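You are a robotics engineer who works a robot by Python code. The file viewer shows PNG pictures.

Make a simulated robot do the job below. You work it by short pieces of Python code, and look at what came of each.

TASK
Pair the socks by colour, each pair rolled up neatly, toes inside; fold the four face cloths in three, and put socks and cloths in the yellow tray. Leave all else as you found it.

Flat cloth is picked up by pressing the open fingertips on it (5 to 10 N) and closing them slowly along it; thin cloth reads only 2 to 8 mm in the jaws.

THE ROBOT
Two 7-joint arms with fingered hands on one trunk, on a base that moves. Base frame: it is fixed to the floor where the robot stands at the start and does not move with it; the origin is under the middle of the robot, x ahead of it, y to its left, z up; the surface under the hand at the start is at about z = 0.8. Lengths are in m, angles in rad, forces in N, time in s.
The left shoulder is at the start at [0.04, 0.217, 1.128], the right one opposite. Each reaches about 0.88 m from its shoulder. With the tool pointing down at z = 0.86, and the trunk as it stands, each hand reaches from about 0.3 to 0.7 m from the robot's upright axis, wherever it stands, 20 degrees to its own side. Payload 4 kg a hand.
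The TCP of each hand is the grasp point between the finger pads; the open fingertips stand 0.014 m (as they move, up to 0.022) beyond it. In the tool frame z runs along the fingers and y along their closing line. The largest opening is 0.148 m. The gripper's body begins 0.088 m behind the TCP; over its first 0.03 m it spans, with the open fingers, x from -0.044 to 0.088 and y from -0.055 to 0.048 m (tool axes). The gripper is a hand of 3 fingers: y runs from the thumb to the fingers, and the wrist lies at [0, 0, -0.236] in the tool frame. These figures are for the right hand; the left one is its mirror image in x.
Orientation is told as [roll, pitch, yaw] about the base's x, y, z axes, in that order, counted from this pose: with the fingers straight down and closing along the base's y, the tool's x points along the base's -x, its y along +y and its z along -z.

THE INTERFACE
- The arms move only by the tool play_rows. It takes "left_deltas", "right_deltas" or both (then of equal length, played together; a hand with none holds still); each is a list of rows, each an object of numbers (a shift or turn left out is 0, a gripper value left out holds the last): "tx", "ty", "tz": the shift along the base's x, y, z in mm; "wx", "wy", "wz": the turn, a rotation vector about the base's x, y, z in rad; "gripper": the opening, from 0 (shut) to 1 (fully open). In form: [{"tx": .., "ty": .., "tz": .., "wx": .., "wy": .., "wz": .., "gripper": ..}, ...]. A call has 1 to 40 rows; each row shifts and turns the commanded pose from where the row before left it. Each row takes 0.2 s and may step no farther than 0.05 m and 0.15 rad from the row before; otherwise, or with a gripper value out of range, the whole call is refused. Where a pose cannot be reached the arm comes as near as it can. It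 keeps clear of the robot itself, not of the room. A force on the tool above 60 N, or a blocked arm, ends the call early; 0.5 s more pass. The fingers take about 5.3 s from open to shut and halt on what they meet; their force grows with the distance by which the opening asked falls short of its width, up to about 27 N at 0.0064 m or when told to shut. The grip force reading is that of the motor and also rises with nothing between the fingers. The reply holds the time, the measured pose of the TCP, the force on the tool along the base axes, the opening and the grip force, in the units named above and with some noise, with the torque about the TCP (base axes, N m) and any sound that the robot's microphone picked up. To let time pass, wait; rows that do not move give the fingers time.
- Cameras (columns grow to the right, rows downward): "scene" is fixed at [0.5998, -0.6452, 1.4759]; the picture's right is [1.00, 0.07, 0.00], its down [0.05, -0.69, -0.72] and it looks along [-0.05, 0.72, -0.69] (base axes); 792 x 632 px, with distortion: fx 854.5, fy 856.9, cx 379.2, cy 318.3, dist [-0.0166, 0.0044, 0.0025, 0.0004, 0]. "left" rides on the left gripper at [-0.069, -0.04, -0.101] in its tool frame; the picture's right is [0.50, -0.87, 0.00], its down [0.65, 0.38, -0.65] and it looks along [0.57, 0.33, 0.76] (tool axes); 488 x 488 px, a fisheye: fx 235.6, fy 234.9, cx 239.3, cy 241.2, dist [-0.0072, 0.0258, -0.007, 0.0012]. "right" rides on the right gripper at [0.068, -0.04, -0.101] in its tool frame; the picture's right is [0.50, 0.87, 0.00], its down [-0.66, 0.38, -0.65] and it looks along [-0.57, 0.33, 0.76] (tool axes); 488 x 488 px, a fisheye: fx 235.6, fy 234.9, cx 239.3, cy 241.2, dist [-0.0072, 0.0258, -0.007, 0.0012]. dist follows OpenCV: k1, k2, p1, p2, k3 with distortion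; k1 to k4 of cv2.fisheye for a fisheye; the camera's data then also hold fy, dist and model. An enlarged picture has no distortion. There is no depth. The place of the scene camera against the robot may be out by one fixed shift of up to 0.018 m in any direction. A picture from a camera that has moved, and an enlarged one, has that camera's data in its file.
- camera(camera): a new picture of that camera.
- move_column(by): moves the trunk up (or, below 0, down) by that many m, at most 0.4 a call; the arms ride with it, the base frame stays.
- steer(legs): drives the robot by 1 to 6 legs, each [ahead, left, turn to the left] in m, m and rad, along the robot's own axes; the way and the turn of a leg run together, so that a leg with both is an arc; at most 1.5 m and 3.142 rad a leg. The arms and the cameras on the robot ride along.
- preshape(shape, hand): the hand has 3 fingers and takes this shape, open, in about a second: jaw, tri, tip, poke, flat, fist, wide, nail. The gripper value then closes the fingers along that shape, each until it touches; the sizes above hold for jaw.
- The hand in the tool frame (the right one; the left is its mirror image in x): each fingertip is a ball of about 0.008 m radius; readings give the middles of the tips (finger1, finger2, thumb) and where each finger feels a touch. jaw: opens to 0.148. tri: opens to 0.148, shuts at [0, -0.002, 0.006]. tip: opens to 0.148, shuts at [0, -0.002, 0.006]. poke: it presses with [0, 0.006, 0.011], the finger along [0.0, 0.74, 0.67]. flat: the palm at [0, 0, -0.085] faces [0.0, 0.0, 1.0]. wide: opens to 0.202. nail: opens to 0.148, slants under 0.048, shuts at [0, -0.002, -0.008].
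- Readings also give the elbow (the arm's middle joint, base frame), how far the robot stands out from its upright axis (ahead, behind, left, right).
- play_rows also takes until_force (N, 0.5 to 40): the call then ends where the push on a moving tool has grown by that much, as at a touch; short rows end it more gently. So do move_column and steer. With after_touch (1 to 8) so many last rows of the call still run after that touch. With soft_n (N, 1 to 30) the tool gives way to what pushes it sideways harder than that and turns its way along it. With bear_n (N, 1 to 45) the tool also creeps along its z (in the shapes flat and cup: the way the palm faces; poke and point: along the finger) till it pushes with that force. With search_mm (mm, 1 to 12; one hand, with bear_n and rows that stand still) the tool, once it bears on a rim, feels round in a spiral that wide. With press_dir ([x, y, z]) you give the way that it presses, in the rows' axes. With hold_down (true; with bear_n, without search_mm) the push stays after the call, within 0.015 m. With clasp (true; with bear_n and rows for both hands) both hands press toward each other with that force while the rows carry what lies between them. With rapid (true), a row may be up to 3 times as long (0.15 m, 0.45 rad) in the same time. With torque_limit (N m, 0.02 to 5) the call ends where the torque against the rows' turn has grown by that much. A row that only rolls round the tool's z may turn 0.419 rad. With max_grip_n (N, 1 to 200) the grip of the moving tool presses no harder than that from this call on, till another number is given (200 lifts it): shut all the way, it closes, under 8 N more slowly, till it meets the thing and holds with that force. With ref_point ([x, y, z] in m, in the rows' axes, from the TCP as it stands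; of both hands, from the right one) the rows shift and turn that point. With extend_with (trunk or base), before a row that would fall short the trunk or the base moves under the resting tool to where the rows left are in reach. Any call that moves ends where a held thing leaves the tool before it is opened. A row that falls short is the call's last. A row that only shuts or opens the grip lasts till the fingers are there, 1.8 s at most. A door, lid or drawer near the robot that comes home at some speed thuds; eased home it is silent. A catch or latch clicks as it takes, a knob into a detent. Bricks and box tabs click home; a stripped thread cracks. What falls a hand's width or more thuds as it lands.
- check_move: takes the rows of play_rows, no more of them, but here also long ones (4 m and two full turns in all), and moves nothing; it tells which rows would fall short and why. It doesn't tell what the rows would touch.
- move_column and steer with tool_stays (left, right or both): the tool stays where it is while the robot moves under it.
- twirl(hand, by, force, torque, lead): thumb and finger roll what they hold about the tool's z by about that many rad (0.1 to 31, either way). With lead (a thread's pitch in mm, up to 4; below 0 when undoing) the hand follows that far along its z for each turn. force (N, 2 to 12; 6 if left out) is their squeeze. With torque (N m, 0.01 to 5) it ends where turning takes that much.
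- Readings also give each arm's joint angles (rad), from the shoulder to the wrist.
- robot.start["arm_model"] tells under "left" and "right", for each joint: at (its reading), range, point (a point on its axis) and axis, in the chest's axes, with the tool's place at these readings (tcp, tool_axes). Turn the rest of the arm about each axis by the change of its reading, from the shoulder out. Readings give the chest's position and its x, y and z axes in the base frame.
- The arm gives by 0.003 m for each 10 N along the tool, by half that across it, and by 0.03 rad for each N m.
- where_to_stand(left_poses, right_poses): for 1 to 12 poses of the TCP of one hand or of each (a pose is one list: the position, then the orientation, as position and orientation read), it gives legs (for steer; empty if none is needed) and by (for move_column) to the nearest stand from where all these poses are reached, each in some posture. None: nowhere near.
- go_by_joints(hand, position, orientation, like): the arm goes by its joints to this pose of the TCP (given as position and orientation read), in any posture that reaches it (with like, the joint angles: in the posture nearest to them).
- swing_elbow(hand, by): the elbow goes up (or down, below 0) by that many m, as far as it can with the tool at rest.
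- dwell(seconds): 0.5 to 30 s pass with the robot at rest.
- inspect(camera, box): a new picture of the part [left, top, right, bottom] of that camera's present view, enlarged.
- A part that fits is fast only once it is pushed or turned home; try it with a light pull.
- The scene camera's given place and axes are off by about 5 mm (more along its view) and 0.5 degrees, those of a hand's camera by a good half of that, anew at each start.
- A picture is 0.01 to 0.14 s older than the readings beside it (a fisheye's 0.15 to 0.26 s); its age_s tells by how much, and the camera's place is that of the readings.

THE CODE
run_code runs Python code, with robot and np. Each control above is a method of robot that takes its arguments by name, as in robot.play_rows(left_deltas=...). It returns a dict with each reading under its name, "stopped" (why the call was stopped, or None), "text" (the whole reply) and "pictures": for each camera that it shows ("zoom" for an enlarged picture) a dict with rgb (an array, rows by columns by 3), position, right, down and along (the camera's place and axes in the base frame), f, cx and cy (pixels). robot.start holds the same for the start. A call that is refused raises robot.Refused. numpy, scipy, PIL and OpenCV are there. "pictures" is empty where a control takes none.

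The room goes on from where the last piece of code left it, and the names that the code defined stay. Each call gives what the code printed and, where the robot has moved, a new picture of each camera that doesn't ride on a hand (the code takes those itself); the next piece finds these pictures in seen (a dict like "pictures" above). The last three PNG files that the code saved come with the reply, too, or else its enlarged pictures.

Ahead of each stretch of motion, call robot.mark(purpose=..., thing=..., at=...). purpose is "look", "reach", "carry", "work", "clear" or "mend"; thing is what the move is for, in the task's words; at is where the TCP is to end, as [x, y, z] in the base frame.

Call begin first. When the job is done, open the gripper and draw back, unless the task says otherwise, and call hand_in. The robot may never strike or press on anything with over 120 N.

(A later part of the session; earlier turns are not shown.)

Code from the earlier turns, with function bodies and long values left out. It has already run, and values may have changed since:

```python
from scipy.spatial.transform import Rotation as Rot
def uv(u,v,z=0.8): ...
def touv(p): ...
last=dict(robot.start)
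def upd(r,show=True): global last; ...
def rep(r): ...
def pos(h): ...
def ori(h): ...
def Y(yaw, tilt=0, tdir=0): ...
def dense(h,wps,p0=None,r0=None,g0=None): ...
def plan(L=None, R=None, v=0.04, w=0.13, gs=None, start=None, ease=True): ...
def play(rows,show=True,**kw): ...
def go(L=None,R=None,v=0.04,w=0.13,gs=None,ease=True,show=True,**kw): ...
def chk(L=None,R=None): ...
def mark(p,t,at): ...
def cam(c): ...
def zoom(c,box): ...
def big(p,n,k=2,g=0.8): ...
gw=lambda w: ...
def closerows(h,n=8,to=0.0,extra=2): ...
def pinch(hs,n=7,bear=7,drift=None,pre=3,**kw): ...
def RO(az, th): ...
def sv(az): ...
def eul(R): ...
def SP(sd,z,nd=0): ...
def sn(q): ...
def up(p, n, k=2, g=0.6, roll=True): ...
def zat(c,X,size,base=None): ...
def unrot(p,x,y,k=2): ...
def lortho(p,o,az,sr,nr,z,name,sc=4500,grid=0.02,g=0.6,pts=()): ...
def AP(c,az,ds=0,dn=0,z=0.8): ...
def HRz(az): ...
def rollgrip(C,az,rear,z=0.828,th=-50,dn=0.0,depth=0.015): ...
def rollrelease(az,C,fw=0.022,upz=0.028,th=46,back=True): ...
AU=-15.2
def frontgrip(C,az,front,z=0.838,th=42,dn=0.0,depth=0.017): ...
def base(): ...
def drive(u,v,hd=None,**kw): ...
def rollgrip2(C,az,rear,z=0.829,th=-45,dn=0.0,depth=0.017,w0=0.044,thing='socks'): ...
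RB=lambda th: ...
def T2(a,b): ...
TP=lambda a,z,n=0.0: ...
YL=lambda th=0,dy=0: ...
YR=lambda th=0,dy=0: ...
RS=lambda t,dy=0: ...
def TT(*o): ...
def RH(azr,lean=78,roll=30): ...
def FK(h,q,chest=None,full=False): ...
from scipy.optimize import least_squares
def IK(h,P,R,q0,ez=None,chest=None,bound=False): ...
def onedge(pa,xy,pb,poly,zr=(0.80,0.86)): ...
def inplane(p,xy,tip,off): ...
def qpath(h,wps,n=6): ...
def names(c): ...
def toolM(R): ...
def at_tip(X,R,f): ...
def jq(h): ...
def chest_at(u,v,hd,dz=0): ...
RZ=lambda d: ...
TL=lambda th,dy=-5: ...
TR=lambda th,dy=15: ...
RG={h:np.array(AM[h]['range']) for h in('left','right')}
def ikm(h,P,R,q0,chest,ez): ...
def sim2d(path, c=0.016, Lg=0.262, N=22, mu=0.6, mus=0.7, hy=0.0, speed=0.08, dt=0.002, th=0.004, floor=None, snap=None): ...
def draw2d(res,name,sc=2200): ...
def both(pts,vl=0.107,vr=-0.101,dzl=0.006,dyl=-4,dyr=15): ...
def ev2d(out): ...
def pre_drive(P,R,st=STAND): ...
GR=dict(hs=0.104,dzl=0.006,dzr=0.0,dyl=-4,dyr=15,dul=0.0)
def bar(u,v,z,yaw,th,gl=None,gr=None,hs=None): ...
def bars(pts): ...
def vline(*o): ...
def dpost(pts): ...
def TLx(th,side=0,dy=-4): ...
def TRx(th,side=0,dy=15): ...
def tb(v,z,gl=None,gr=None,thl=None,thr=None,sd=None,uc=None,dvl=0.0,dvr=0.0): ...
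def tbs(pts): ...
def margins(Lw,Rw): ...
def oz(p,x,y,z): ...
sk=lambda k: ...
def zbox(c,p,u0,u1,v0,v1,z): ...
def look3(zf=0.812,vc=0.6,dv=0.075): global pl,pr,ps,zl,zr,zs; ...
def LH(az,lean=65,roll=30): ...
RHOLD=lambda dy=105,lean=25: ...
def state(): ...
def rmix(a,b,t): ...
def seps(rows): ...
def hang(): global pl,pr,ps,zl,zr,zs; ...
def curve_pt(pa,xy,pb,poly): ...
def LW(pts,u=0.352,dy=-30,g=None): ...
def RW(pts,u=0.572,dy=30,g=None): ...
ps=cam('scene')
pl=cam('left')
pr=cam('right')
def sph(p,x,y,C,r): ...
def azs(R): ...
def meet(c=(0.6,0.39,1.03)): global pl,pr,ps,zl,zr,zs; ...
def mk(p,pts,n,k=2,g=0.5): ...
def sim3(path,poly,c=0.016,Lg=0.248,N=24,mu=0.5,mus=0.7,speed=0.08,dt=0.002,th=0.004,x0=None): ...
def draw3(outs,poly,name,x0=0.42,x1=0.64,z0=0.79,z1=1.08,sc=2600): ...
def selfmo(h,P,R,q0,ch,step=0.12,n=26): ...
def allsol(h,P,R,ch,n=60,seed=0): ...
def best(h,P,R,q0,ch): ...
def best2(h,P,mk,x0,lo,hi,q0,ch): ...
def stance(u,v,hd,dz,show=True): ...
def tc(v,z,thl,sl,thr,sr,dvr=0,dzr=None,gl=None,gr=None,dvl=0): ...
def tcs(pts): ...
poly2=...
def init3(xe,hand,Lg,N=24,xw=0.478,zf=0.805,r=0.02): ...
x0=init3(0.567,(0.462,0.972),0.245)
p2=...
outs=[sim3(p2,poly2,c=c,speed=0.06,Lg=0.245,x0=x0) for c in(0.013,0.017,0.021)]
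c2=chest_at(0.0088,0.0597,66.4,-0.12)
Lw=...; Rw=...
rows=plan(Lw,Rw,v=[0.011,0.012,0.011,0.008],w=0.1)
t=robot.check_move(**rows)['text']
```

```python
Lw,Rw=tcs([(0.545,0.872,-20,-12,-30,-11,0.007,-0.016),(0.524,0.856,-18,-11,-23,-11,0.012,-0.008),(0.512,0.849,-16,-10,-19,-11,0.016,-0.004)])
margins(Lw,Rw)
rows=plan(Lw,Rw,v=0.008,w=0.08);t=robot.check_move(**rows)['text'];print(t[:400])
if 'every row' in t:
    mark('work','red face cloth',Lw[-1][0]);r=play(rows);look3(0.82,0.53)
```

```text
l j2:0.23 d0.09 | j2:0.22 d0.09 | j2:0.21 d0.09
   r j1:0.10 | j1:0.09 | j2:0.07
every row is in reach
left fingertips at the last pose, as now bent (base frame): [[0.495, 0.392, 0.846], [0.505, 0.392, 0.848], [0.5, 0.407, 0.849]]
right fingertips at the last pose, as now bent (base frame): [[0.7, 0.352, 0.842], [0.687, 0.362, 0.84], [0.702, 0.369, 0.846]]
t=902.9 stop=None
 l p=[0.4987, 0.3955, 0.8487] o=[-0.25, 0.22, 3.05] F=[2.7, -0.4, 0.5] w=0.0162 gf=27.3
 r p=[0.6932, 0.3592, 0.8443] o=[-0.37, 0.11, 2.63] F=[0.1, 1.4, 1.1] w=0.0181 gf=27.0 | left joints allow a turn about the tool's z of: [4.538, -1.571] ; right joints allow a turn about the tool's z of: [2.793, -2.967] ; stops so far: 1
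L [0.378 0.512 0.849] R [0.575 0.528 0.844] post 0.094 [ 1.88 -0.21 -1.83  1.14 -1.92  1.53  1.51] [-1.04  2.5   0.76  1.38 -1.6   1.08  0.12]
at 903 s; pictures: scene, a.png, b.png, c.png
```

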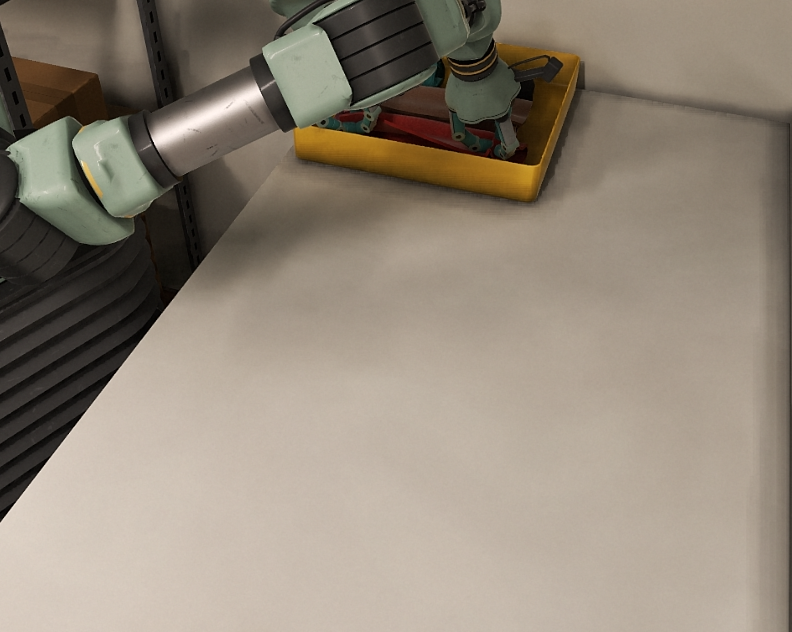

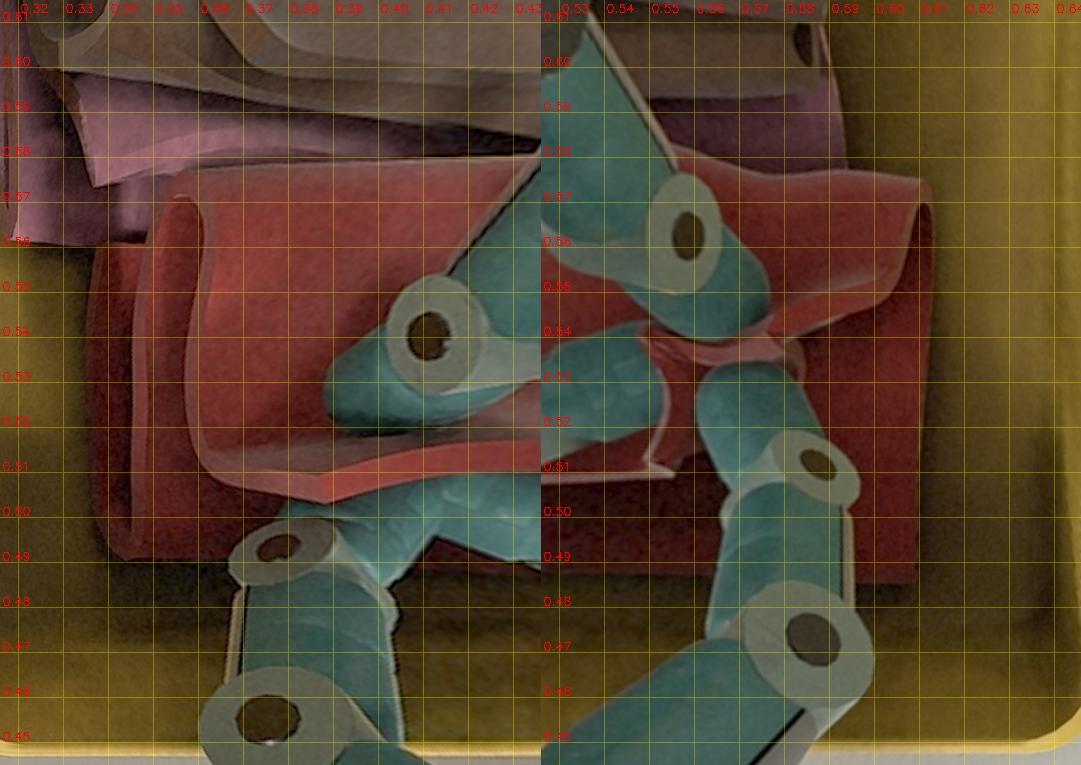

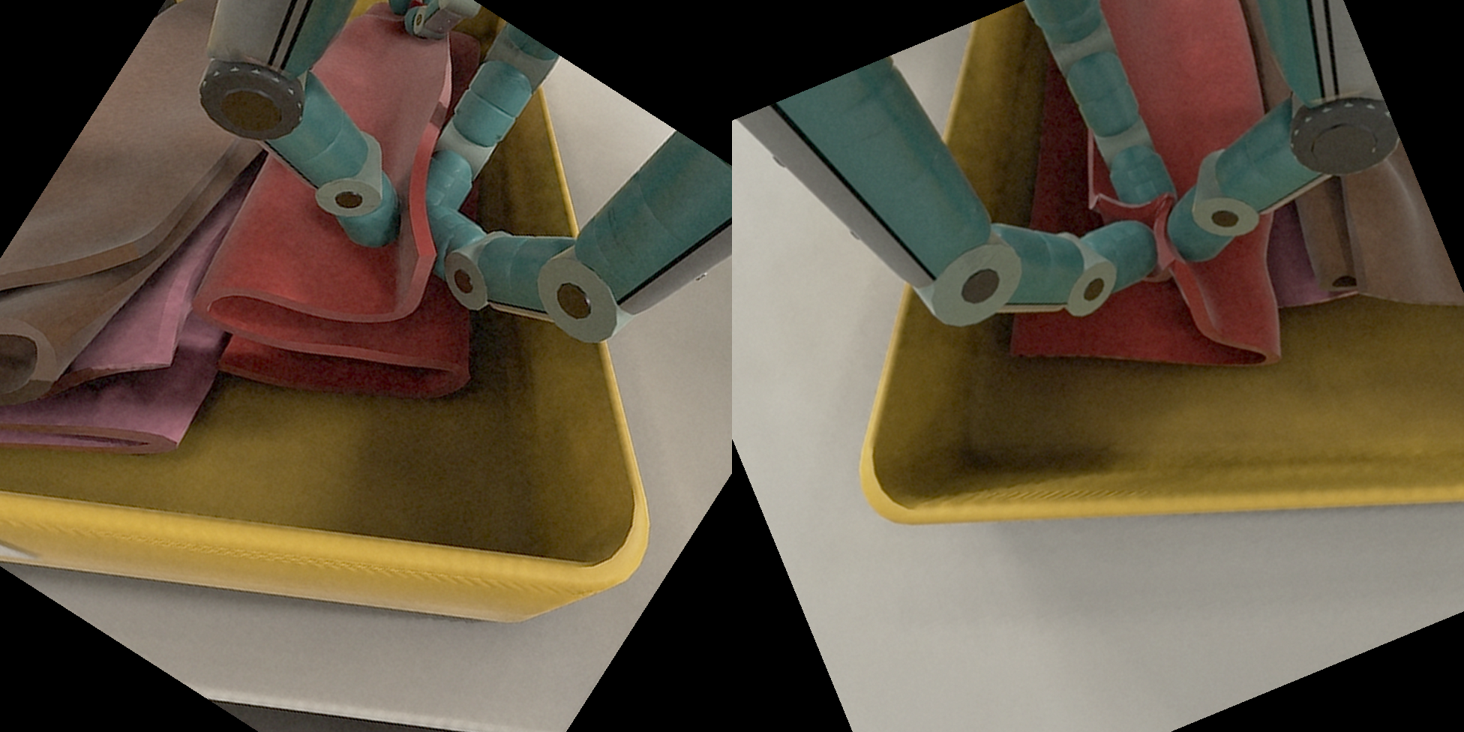

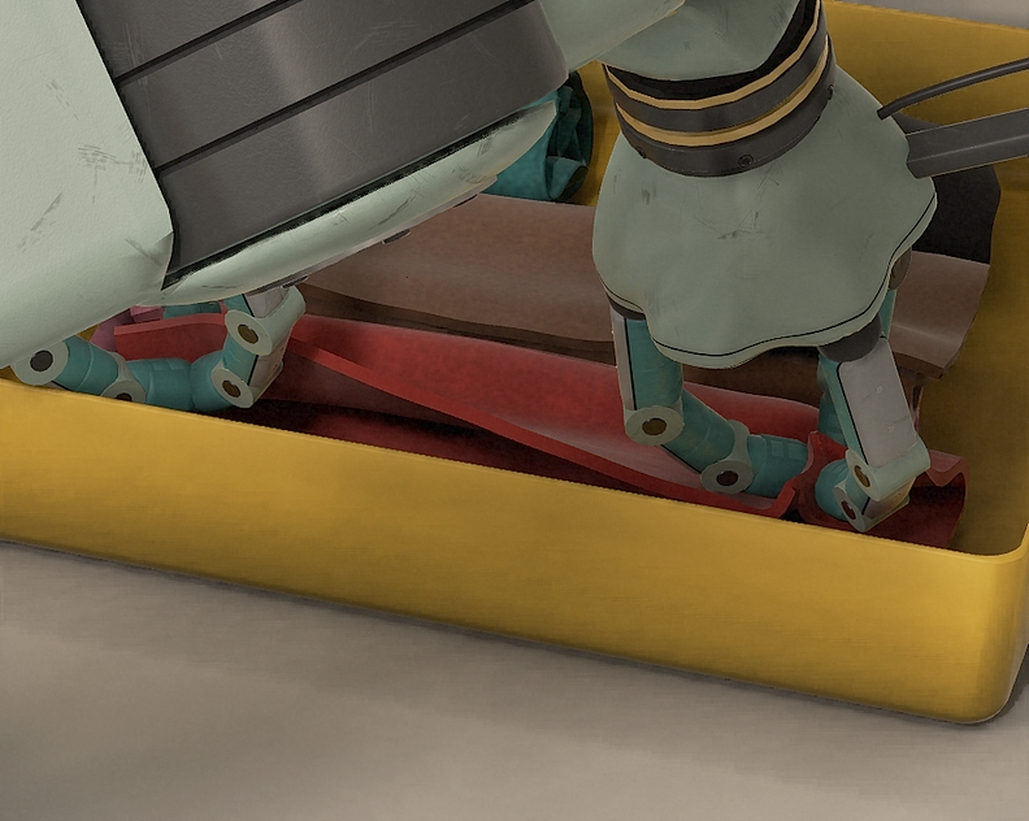

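```python
Lw,Rw=tcs([(0.513,0.850,-16,-10,-19,-11,0.013,-0.004,gw(0.03),gw(0.033)),(0.510,0.858,-16,-10,-19,-11,0.012,-0.004,gw(0.034),gw(0.038)),(0.496,0.885,-16,-10,-19,-11,0.014,-0.004,gw(0.034),gw(0.038)),(0.48,0.94,-16,-10,-19,-11,0.014,-0.004,gw(0.034),gw(0.038))])
rows=plan(Lw,Rw,v=[0.008,0.006,0.012,0.025],w=0.08,gs=0.025);t=robot.check_move(**rows)['text'];print(len(rows['left_deltas']),t[:100])
if 'every row' in t:
    mark('clear','red face cloth',Lw[-1][0]);r=play(rows,until_force=None) if False else play(rows);look3(0.82,0.53)
```

```text
17 every row is in reach
left fingertips at the last pose, as now bent (base frame): [[0.487, 0.36, 0.9
t=907.5 stop=None
 l p=[0.4902, 0.3634, 0.9395] o=[-0.24, 0.22, 3.05] F=[-0.3, 0.4, 0.2] w=0.0333 gf=0.1
 r p=[0.6854, 0.3257, 0.9358] o=[-0.37, 0.1, 2.62] F=[2.3, -0.1, 0.1] w=0.0368 gf=0.0 | left joints allow a turn about the tool's z of: [4.363, -1.571] ; right joints allow a turn about the tool's z of: [2.967, -2.967] ; stops so far: 1
L [0.378 0.479 0.94 ] R [0.576 0.494 0.936] post 0.105 [ 2.05 -0.23 -1.76  1.12 -1.83  1.67  1.44] [-0.84  2.46  0.75  1.42 -1.56  1.27  0.  ]
at 907 s; pictures: scene, a.png, b.png, c.png
```

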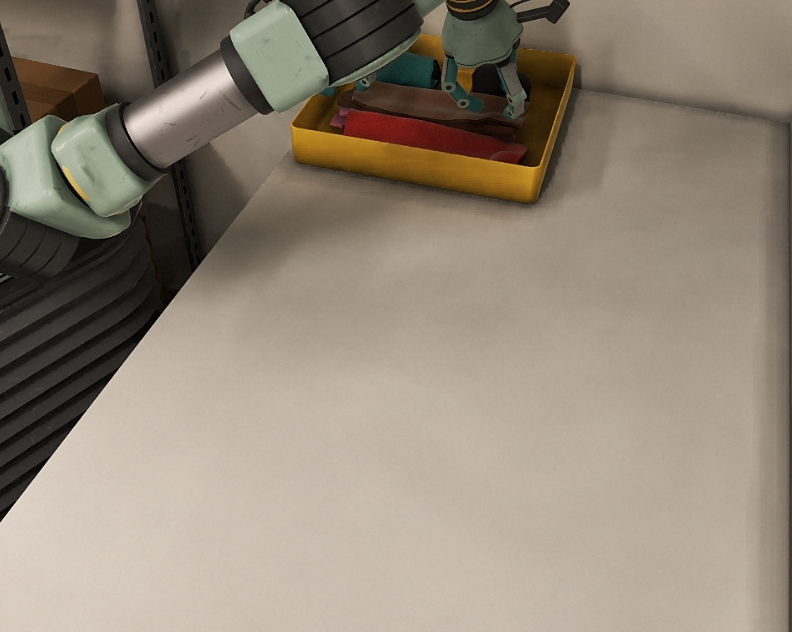

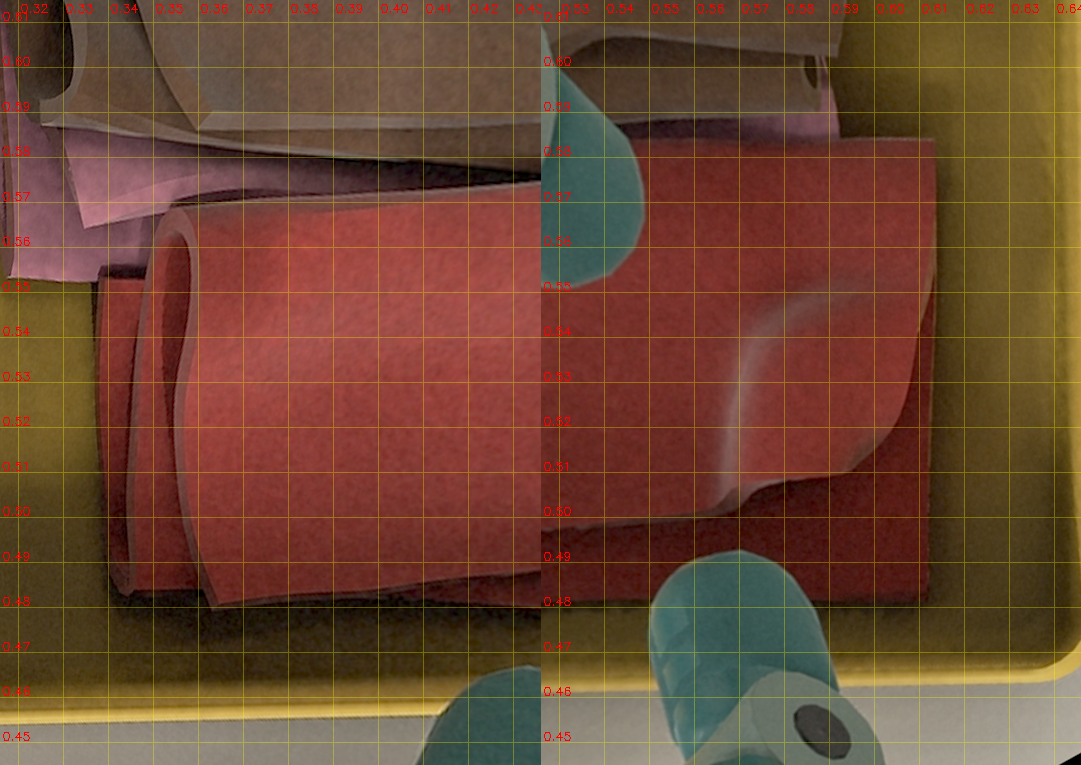

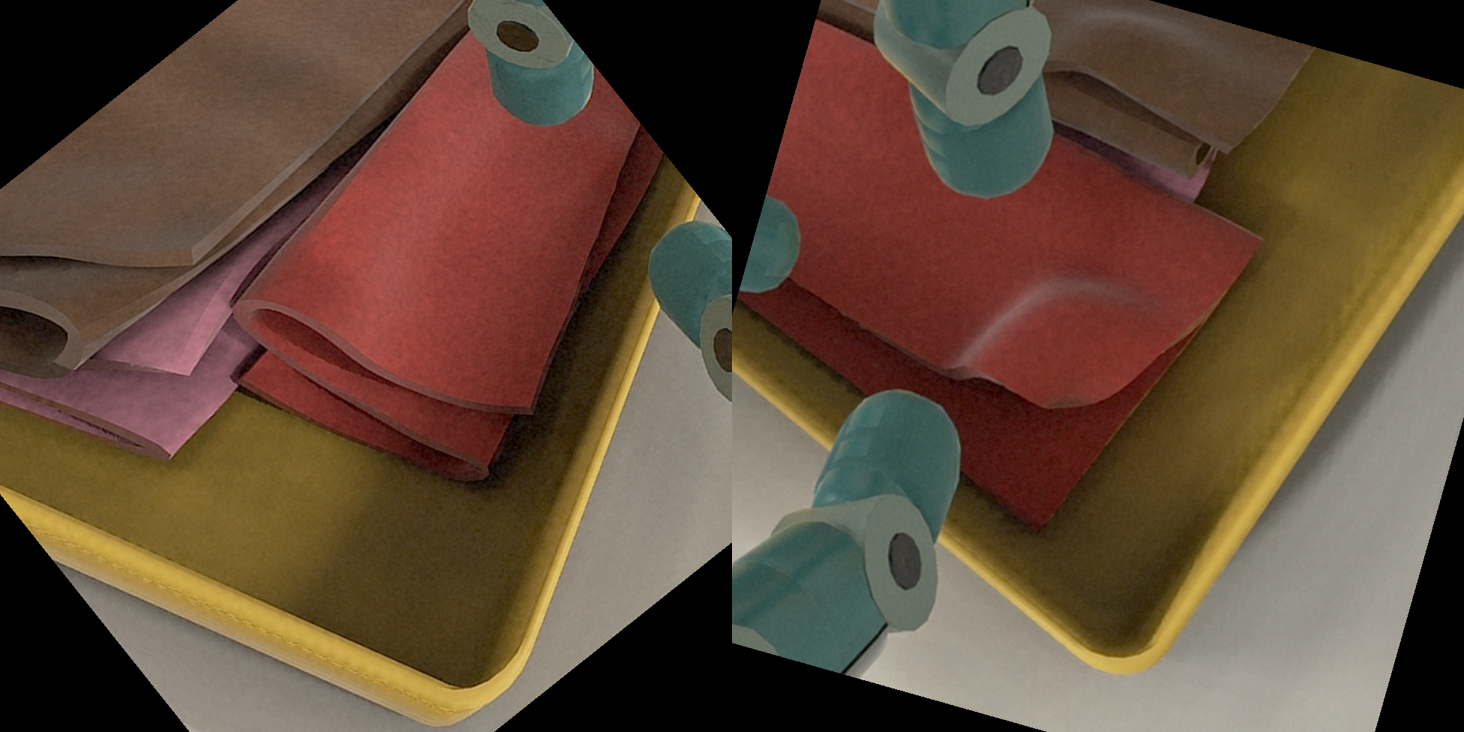

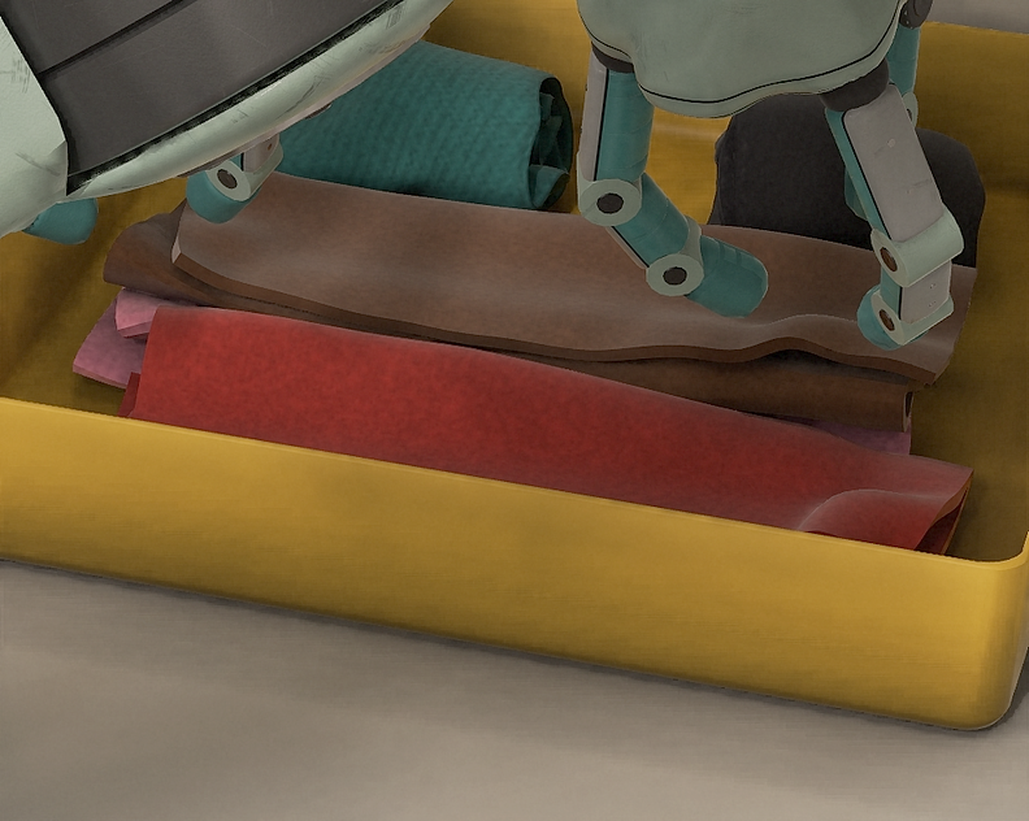

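```python
z=zat('right',uv(0.59,0.52,0.825),0.09,pr);up(z,'a.png',g=0.45)
z2=zat('scene',uv(0.59,0.53,0.83),0.1,ps);big(z2,'b.png',1.3,0.5)
z3=zat('left',uv(0.58,0.52,0.825),0.14,pl);up(z3,'c.png',g=0.45)
print(touv(z['position']))
```

```text
[0.631  0.4793 1.0512]
at 907 s; pictures: a.png, b.png, c.png
```

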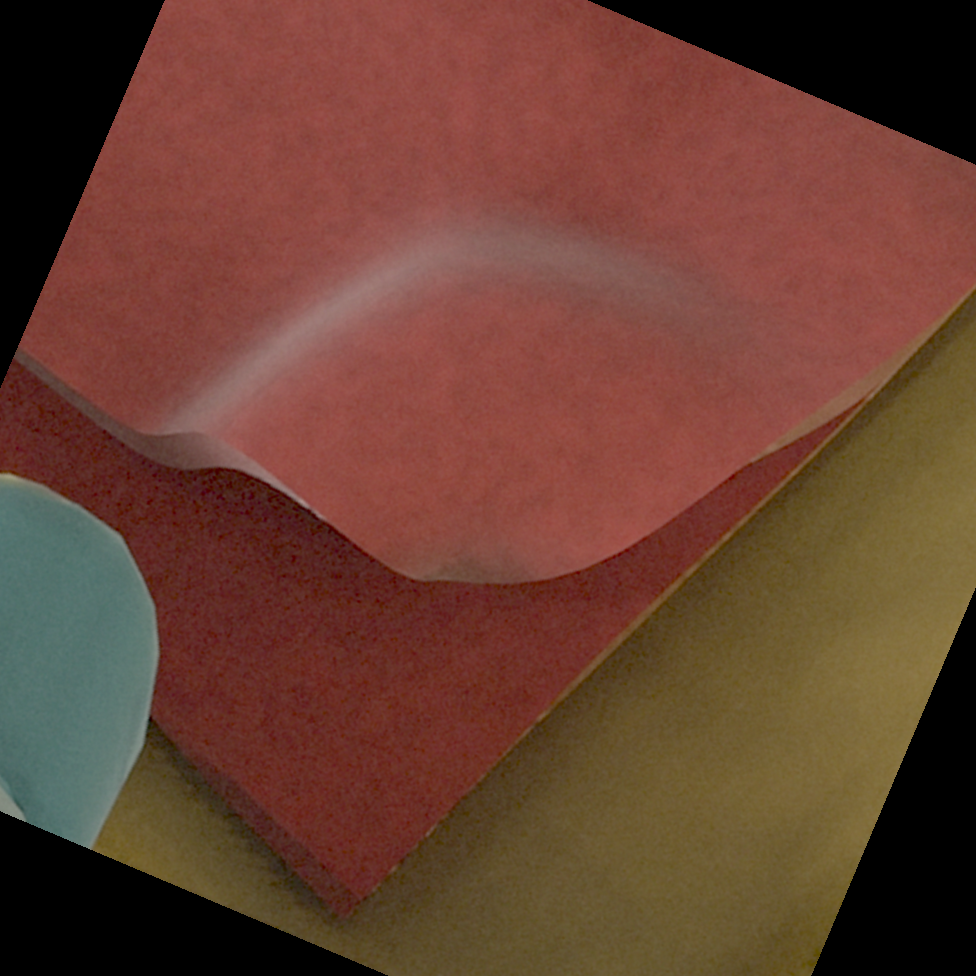

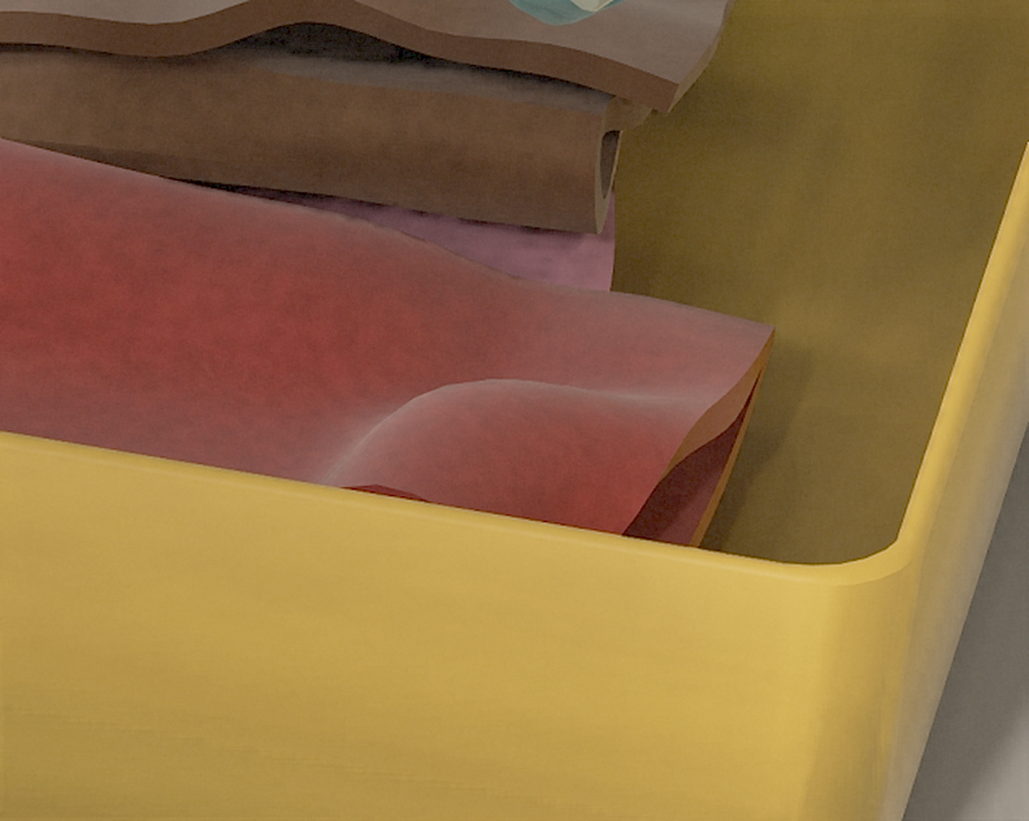

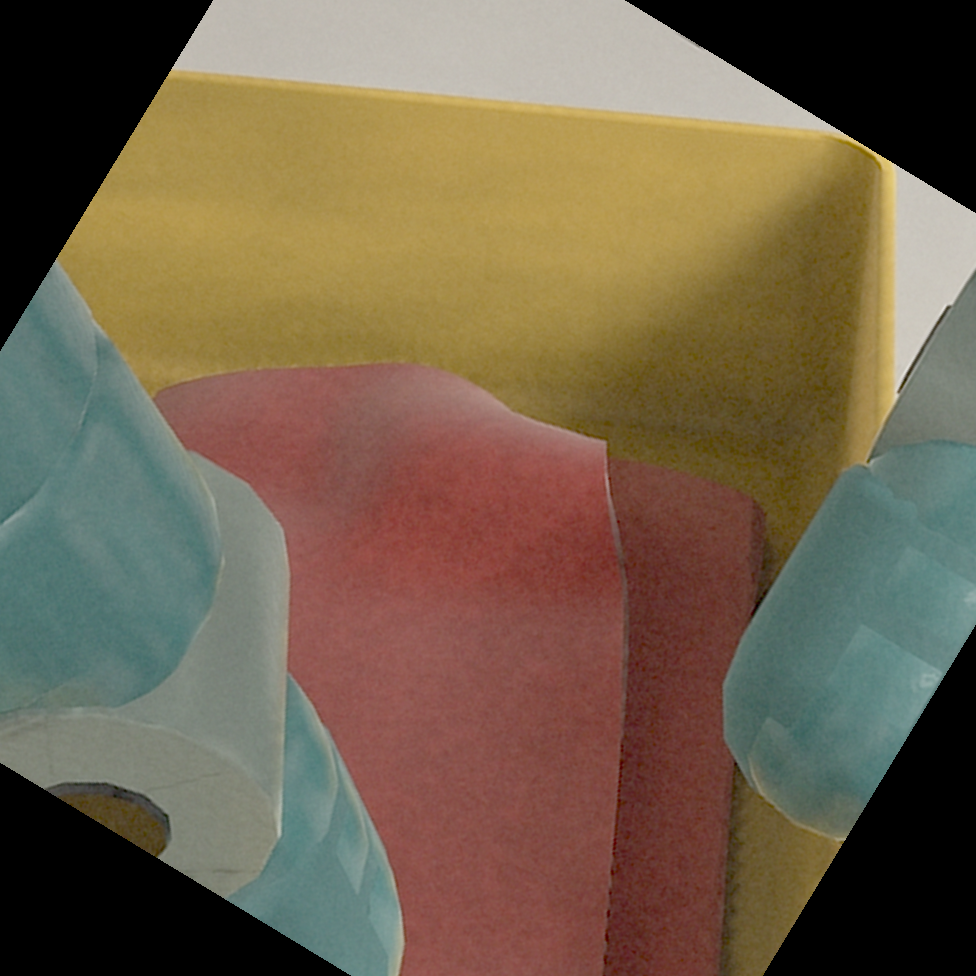

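```python
def rpy(R): return [float(x) for x in R.as_euler('xyz')]
print(rpy(ori('right')),last['right_orientation'])
c0=chest_at(0.0088,0.0597,66.4,0.0)
q0=jq('right');p0=FK('right',q0,c0,True)[0];print(touv(p0))
for P_,R_ in [(uv(0.62,0.10,1.12),Y(44.8+130,25,AU+110)),(uv(0.55,0.15,1.12),Y(44.8+130,25,AU+110)),(uv(0.66,0.05,1.12),Y(44.8+130,20,AU+130))]:
    print(touv(P_));S_=allsol('right',P_,R_,c0,16)
    for q in S_:
        if q[1]<1.57:
            pts=np.array([FK('right',q0+t*(q-q0),c0,True)[0] for t in np.linspace(0,1,15)]);d=P_-p0;d/=np.linalg.norm(d);e=pts-p0;dev=np.linalg.norm(e-np.outer(e@d,d),axis=1)
            print('      ->',q.round(2),'dev',dev.max().round(2),'zmin',pts[:,2].min().round(2),'umax',max(touv(x)[0] for x in pts).round(2))
```

```text
[-0.3679999999999999, 0.10499999999999998, 2.618] [-0.368, 0.105, 2.618]
[0.5728 0.4937 1.0624]
[0.62 0.1  1.12]
    [-0.03  2.19  0.08  1.78 -2.07  2.37 -1.27] j2 0.38 [ 0.51  -0.075  1.34 ]
    [ 1.6   0.06  0.88  1.78 -1.13 -2.3   1.38] j2 0.46 [0.411 0.324 1.159]
    [ 2.46 -0.08  1.95  1.78 -0.07  1.21 -2.09] j2 0.32 [0.318 0.228 1.406]
      -> [ 1.6   0.06  0.88  1.78 -1.13 -2.3   1.38] dev 0.45 zmin 1.06 umax 0.76
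      -> [ 2.46 -0.08  1.95  1.78 -0.07  1.21 -2.09] dev 0.43 zmin 1.05 umax 0.63
[0.55 0.15 1.12]
    [-0.2   2.23  0.35  1.91 -1.95  2.38 -1.01] j2 0.33 [ 0.512 -0.035  1.349]
    [ 2.83  1.03 -2.56  1.91 -2.28  2.73 -1.2 ] j3 0.00 [ 0.537 -0.034  1.311]
    [ 1.57 -0.15  0.83  1.91 -1.2  -2.38  1.48] j2 0.25 [0.338 0.357 1.15 ]
    [ 2.49 -0.28  2.05  1.91 -0.06  1.27 -2.01] j2 0.12 [0.246 0.248 1.405]
    [ 1.51 -0.09  0.73  1.91  0.04  2.58  2.62] j6 0.28 [0.358 0.351 1.129]
      -> [ 2.83  1.03 -2.56  1.91 -2.28  2.73 -1.2 ] dev 0.19 zmin 0.95 umax 0.73
      -> [ 1.57 -0.15  0.83  1.91 -1.2  -2.38  1.48] dev 0.43 zmin 1.06 umax 0.76
      -> [ 2.49 -0.28  2.05  1.91 -0.06  1.27 -2.01] dev 0.38 zmin 1.04 umax 0.58
      -> [ 1.51 -0.09  0.73  1.91  0.04  2.58  2.62] dev 0.19 zmin 1.06 umax 0.59
[0.66 0.05 1.12]
    [ 0.33  2.09 -0.16  1.8  -2.2   2.32 -1.37] j2 0.47 [ 0.504 -0.145  1.305]
    [ 1.67  0.22  0.92  1.8  -1.   -2.26  1.24] j6 0.60 [0.458 0.286 1.183]
    [ 2.44  0.03  1.74  1.8   0.24  1.12 -2.42] j2 0.43 [0.355 0.212 1.403]
      -> [ 1.67  0.22  0.92  1.8  -1.   -2.26  1.24] dev 0.47 zmin 1.06 umax 0.74
      -> [ 2.44  0.03  1.74  1.8   0.24  1.12 -2.42] dev 0.46 zmin 1.06 umax 0.66
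at 907 s; pictures: none, as the robot has not moved
```

```python
def flipA(P_,R_,c0,q0):
    M=toolM(R_);rg=RG['right'];p0=FK('right',q0,c0,True)[0];d=P_-p0;d/=np.linalg.norm(d)
    def path(q):
        pts=np.array([FK('right',q0+t*(q-q0),c0,True)[0] for t in np.linspace(0,1,9)]);e=pts-p0;return pts,np.linalg.norm(e-np.outer(e@d,d),axis=1)
    def f(q):
        p,a,pts=FK('right',q,c0,True);mg=np.minimum(q-rg[:,0],rg[:,1]-q)
        return np.r_[(p-P_)*40,Rot.from_matrix(a@M.T).as_rotvec()*8,np.maximum(0,0.4-mg)*0.3,max(0,q[1]-1.35)*3,path(q)[1]*0.3]
    r=least_squares(f,[2.0,1.0,-1.8,1.6,-2.0,1.9,-0.5],max_nfev=30);q=r.x;pts,dev=path(q)
    print(touv(P_).round(2),q.round(2),'e',np.linalg.norm(r.fun[:3]).round(3),'dev',dev.max().round(2),'zmin',pts[:,2].min().round(2),'elb',touv(FK('right',q,c0,True)[2][3]).round(2));return q
for P_ in[(0.56,0.25,1.04),(0.60,0.15,1.0),(0.62,0.1,0.98),(0.58,0.2,0.97)]:
    for R_ in(Y(44.8+105,15,AU-110),Y(44.8+130,0,0)): flipA(uv(*P_),R_,c0,q0)
```

```text
[0.56 0.25 1.04] [ 1.23  1.34 -0.65  2.06 -2.48  2.47 -0.44] e 0.001 dev 0.16 zmin 1.03 elb [ 0.59 -0.04  1.12]
[0.56 0.25 1.04] [ 1.92  1.27 -1.52  1.86 -2.31  2.47 -0.92] e 0.001 dev 0.19 zmin 0.98 elb [ 0.59 -0.01  1.18]
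[0.6  0.15 1.  ] [ 1.99  1.7  -1.57  2.08 -2.25  2.18 -0.52] e 0.224 dev 0.2 zmin 1.0 elb [ 0.55 -0.15  1.12]
[0.6  0.15 1.  ] [ 3.36  1.35 -3.2   1.95 -1.99  2.03 -0.91] e 0.053 dev 0.22 zmin 0.91 elb [ 0.56 -0.12  1.21]
[0.62 0.1  0.98] [ 1.98  1.82 -1.57  2.05 -2.29  2.19 -0.69] e 0.304 dev 0.22 zmin 0.98 elb [ 0.53 -0.19  1.1 ]
[0.62 0.1  0.98] [ 3.26  0.88 -3.72  1.95 -1.31  1.19 -0.95] e 0.02 dev 0.18 zmin 0.83 elb [ 0.49 -0.11  1.35]
[0.58 0.2  0.97] [ 3.23  1.01 -3.49  2.15 -1.55  1.   -0.01] e 0.024 dev 0.22 zmin 0.87 elb [ 0.52 -0.11  1.31]
[0.58 0.2  0.97] [ 2.72  1.37 -2.62  1.97 -2.    1.94 -0.72] e 0.024 dev 0.24 zmin 0.91 elb [ 0.57 -0.08  1.2 ]
at 907 s; pictures: none, as the robot has not moved
```

```python
Pt=uv(0.56,0.26,1.06);Rt=Y(44.8+105,15,AU-110)
qA=flipA(Pt,Rt,c0,q0)
mark('clear','red face cloth',pos('right')+[0,0,0.12])
r=upd(robot.move_column(by=0.12));state()
mark('reach','fourth face cloth',Pt)
try:
    r=upd(robot.go_by_joints(hand='right',position=[float(x) for x in Pt],orientation=rpy(Rt),like=[float(x) for x in qA]));state()
except robot.Refused as e: print('refused',e)
pr=cam('right');up(pr,'a.png',k=2.4)
```

```text
[0.56 0.26 1.06] [ 1.46  1.32 -0.86  2.01 -2.46  2.48 -0.45] e 0.001 dev 0.17 zmin 1.03 elb [ 0.59 -0.03  1.13]
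t=909.6 stop=None
 l p=[0.4909, 0.364, 1.0576] o=[-0.24, 0.22, 3.05] F=[-1.2, 0.3, 1.0] w=0.0333 gf=0.1
 r p=[0.6856, 0.3258, 1.0533] o=[-0.37, 0.11, 2.62] F=[2.5, -0.3, 0.1] w=0.0368 gf=0.0 | stops so far: 1
L [0.378 0.48  1.058] R [0.576 0.494 1.053] post 0.105 [ 2.05 -0.23 -1.76  1.13 -1.84  1.66  1.44] [-0.84  2.46  0.76  1.43 -1.57  1.27  0.01]
t=914.8 stop=None
 l p=[0.4906, 0.3633, 1.059] o=[-0.24, 0.22, 3.05] F=[0.1, 0.8, 1.0] w=0.0333 gf=0.1
 r p=[0.6084, 0.104, 1.0598] o=[-0.26, 0.02, 2.61] F=[1.9, -0.2, 0.5] w=0.0370 gf=0.0 | stops so far: 1
L [0.378 0.479 1.059] R [0.56 0.26 1.06] post 0.107 [ 2.06 -0.23 -1.78  1.12 -1.81  1.65  1.44] [ 1.47  1.31 -0.85  2.02 -2.48  2.51 -0.45]
at 915 s; pictures: scene, a.png
```

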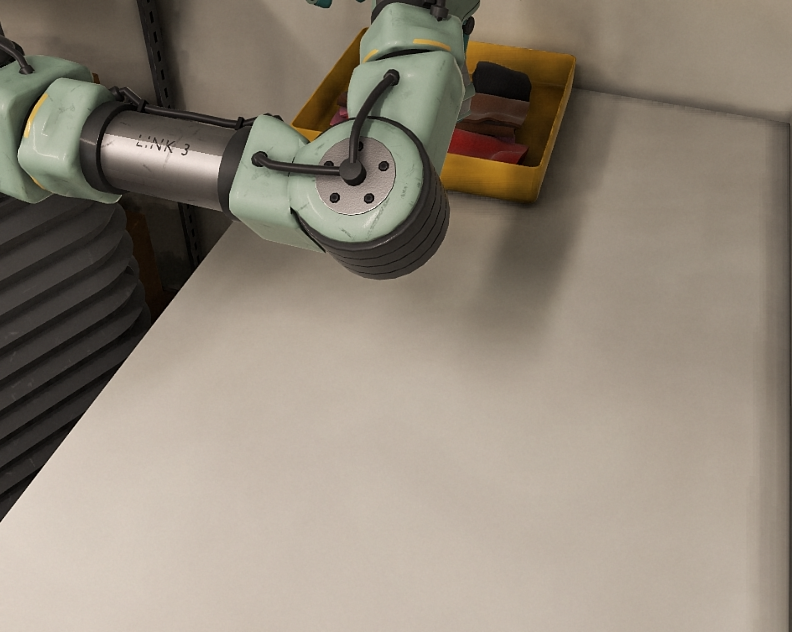

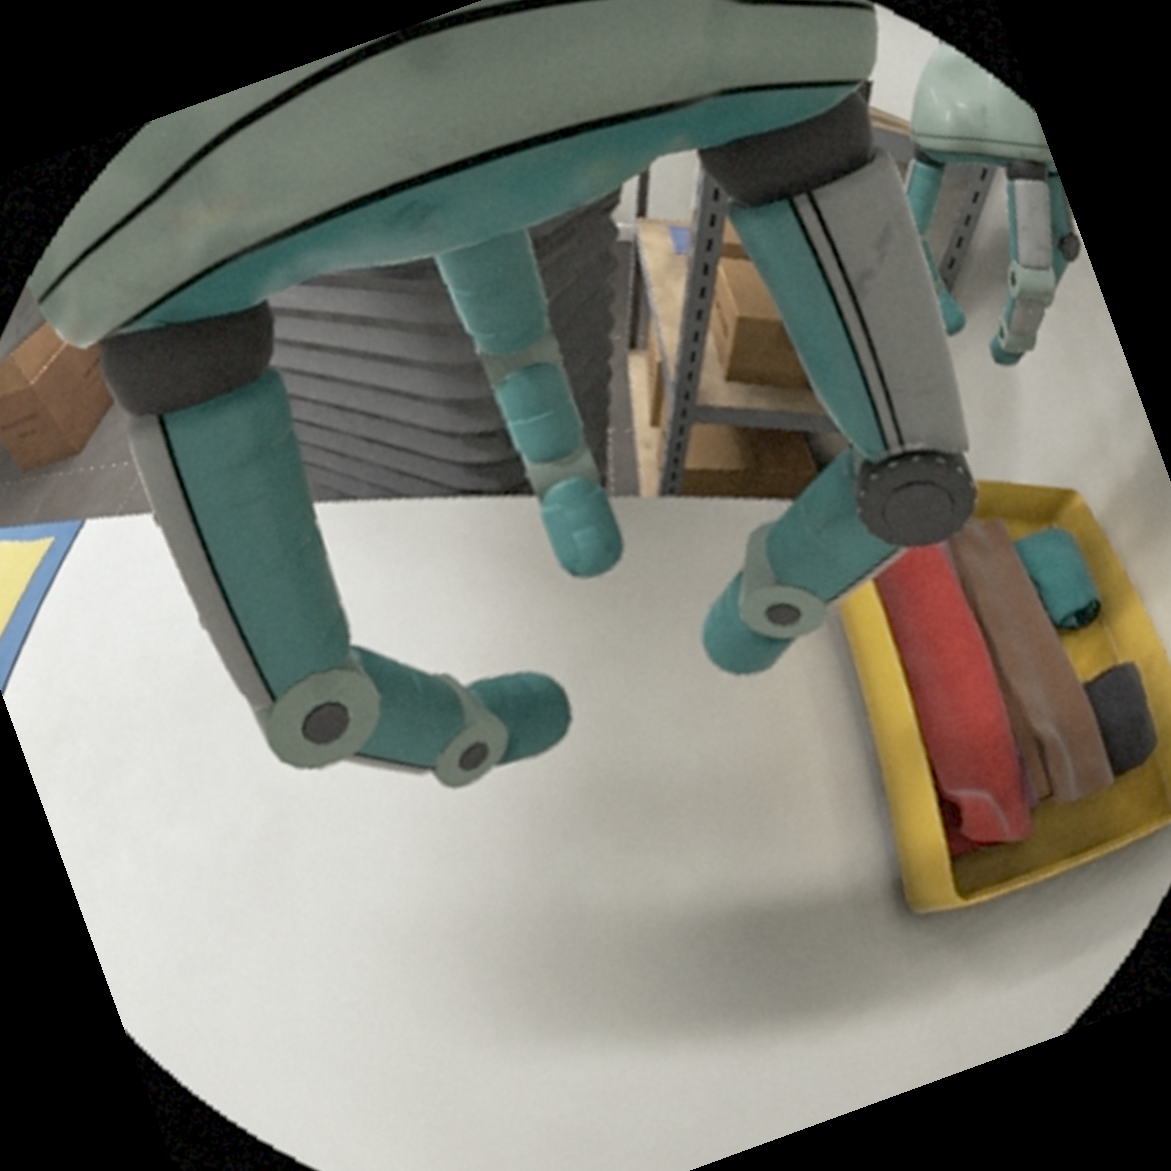

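```python
def zpx(c,p,x,y,r,k=2.4):
    a,b=unrot(p,x*2/k,y*2/k);return zoom(c,[max(0,a-r),max(0,b-r),min(488,a+r),min(488,b+r)])
z=zpx('right',pr,680,240,40);up(z,'a.png')
z2=zpx('right',pr,60,430,55);up(z2,'b.png')
pl=cam('left');up(pl,'c.png',k=2.4)
```

```text
at 915 s; pictures: a.png, b.png, c.png
```

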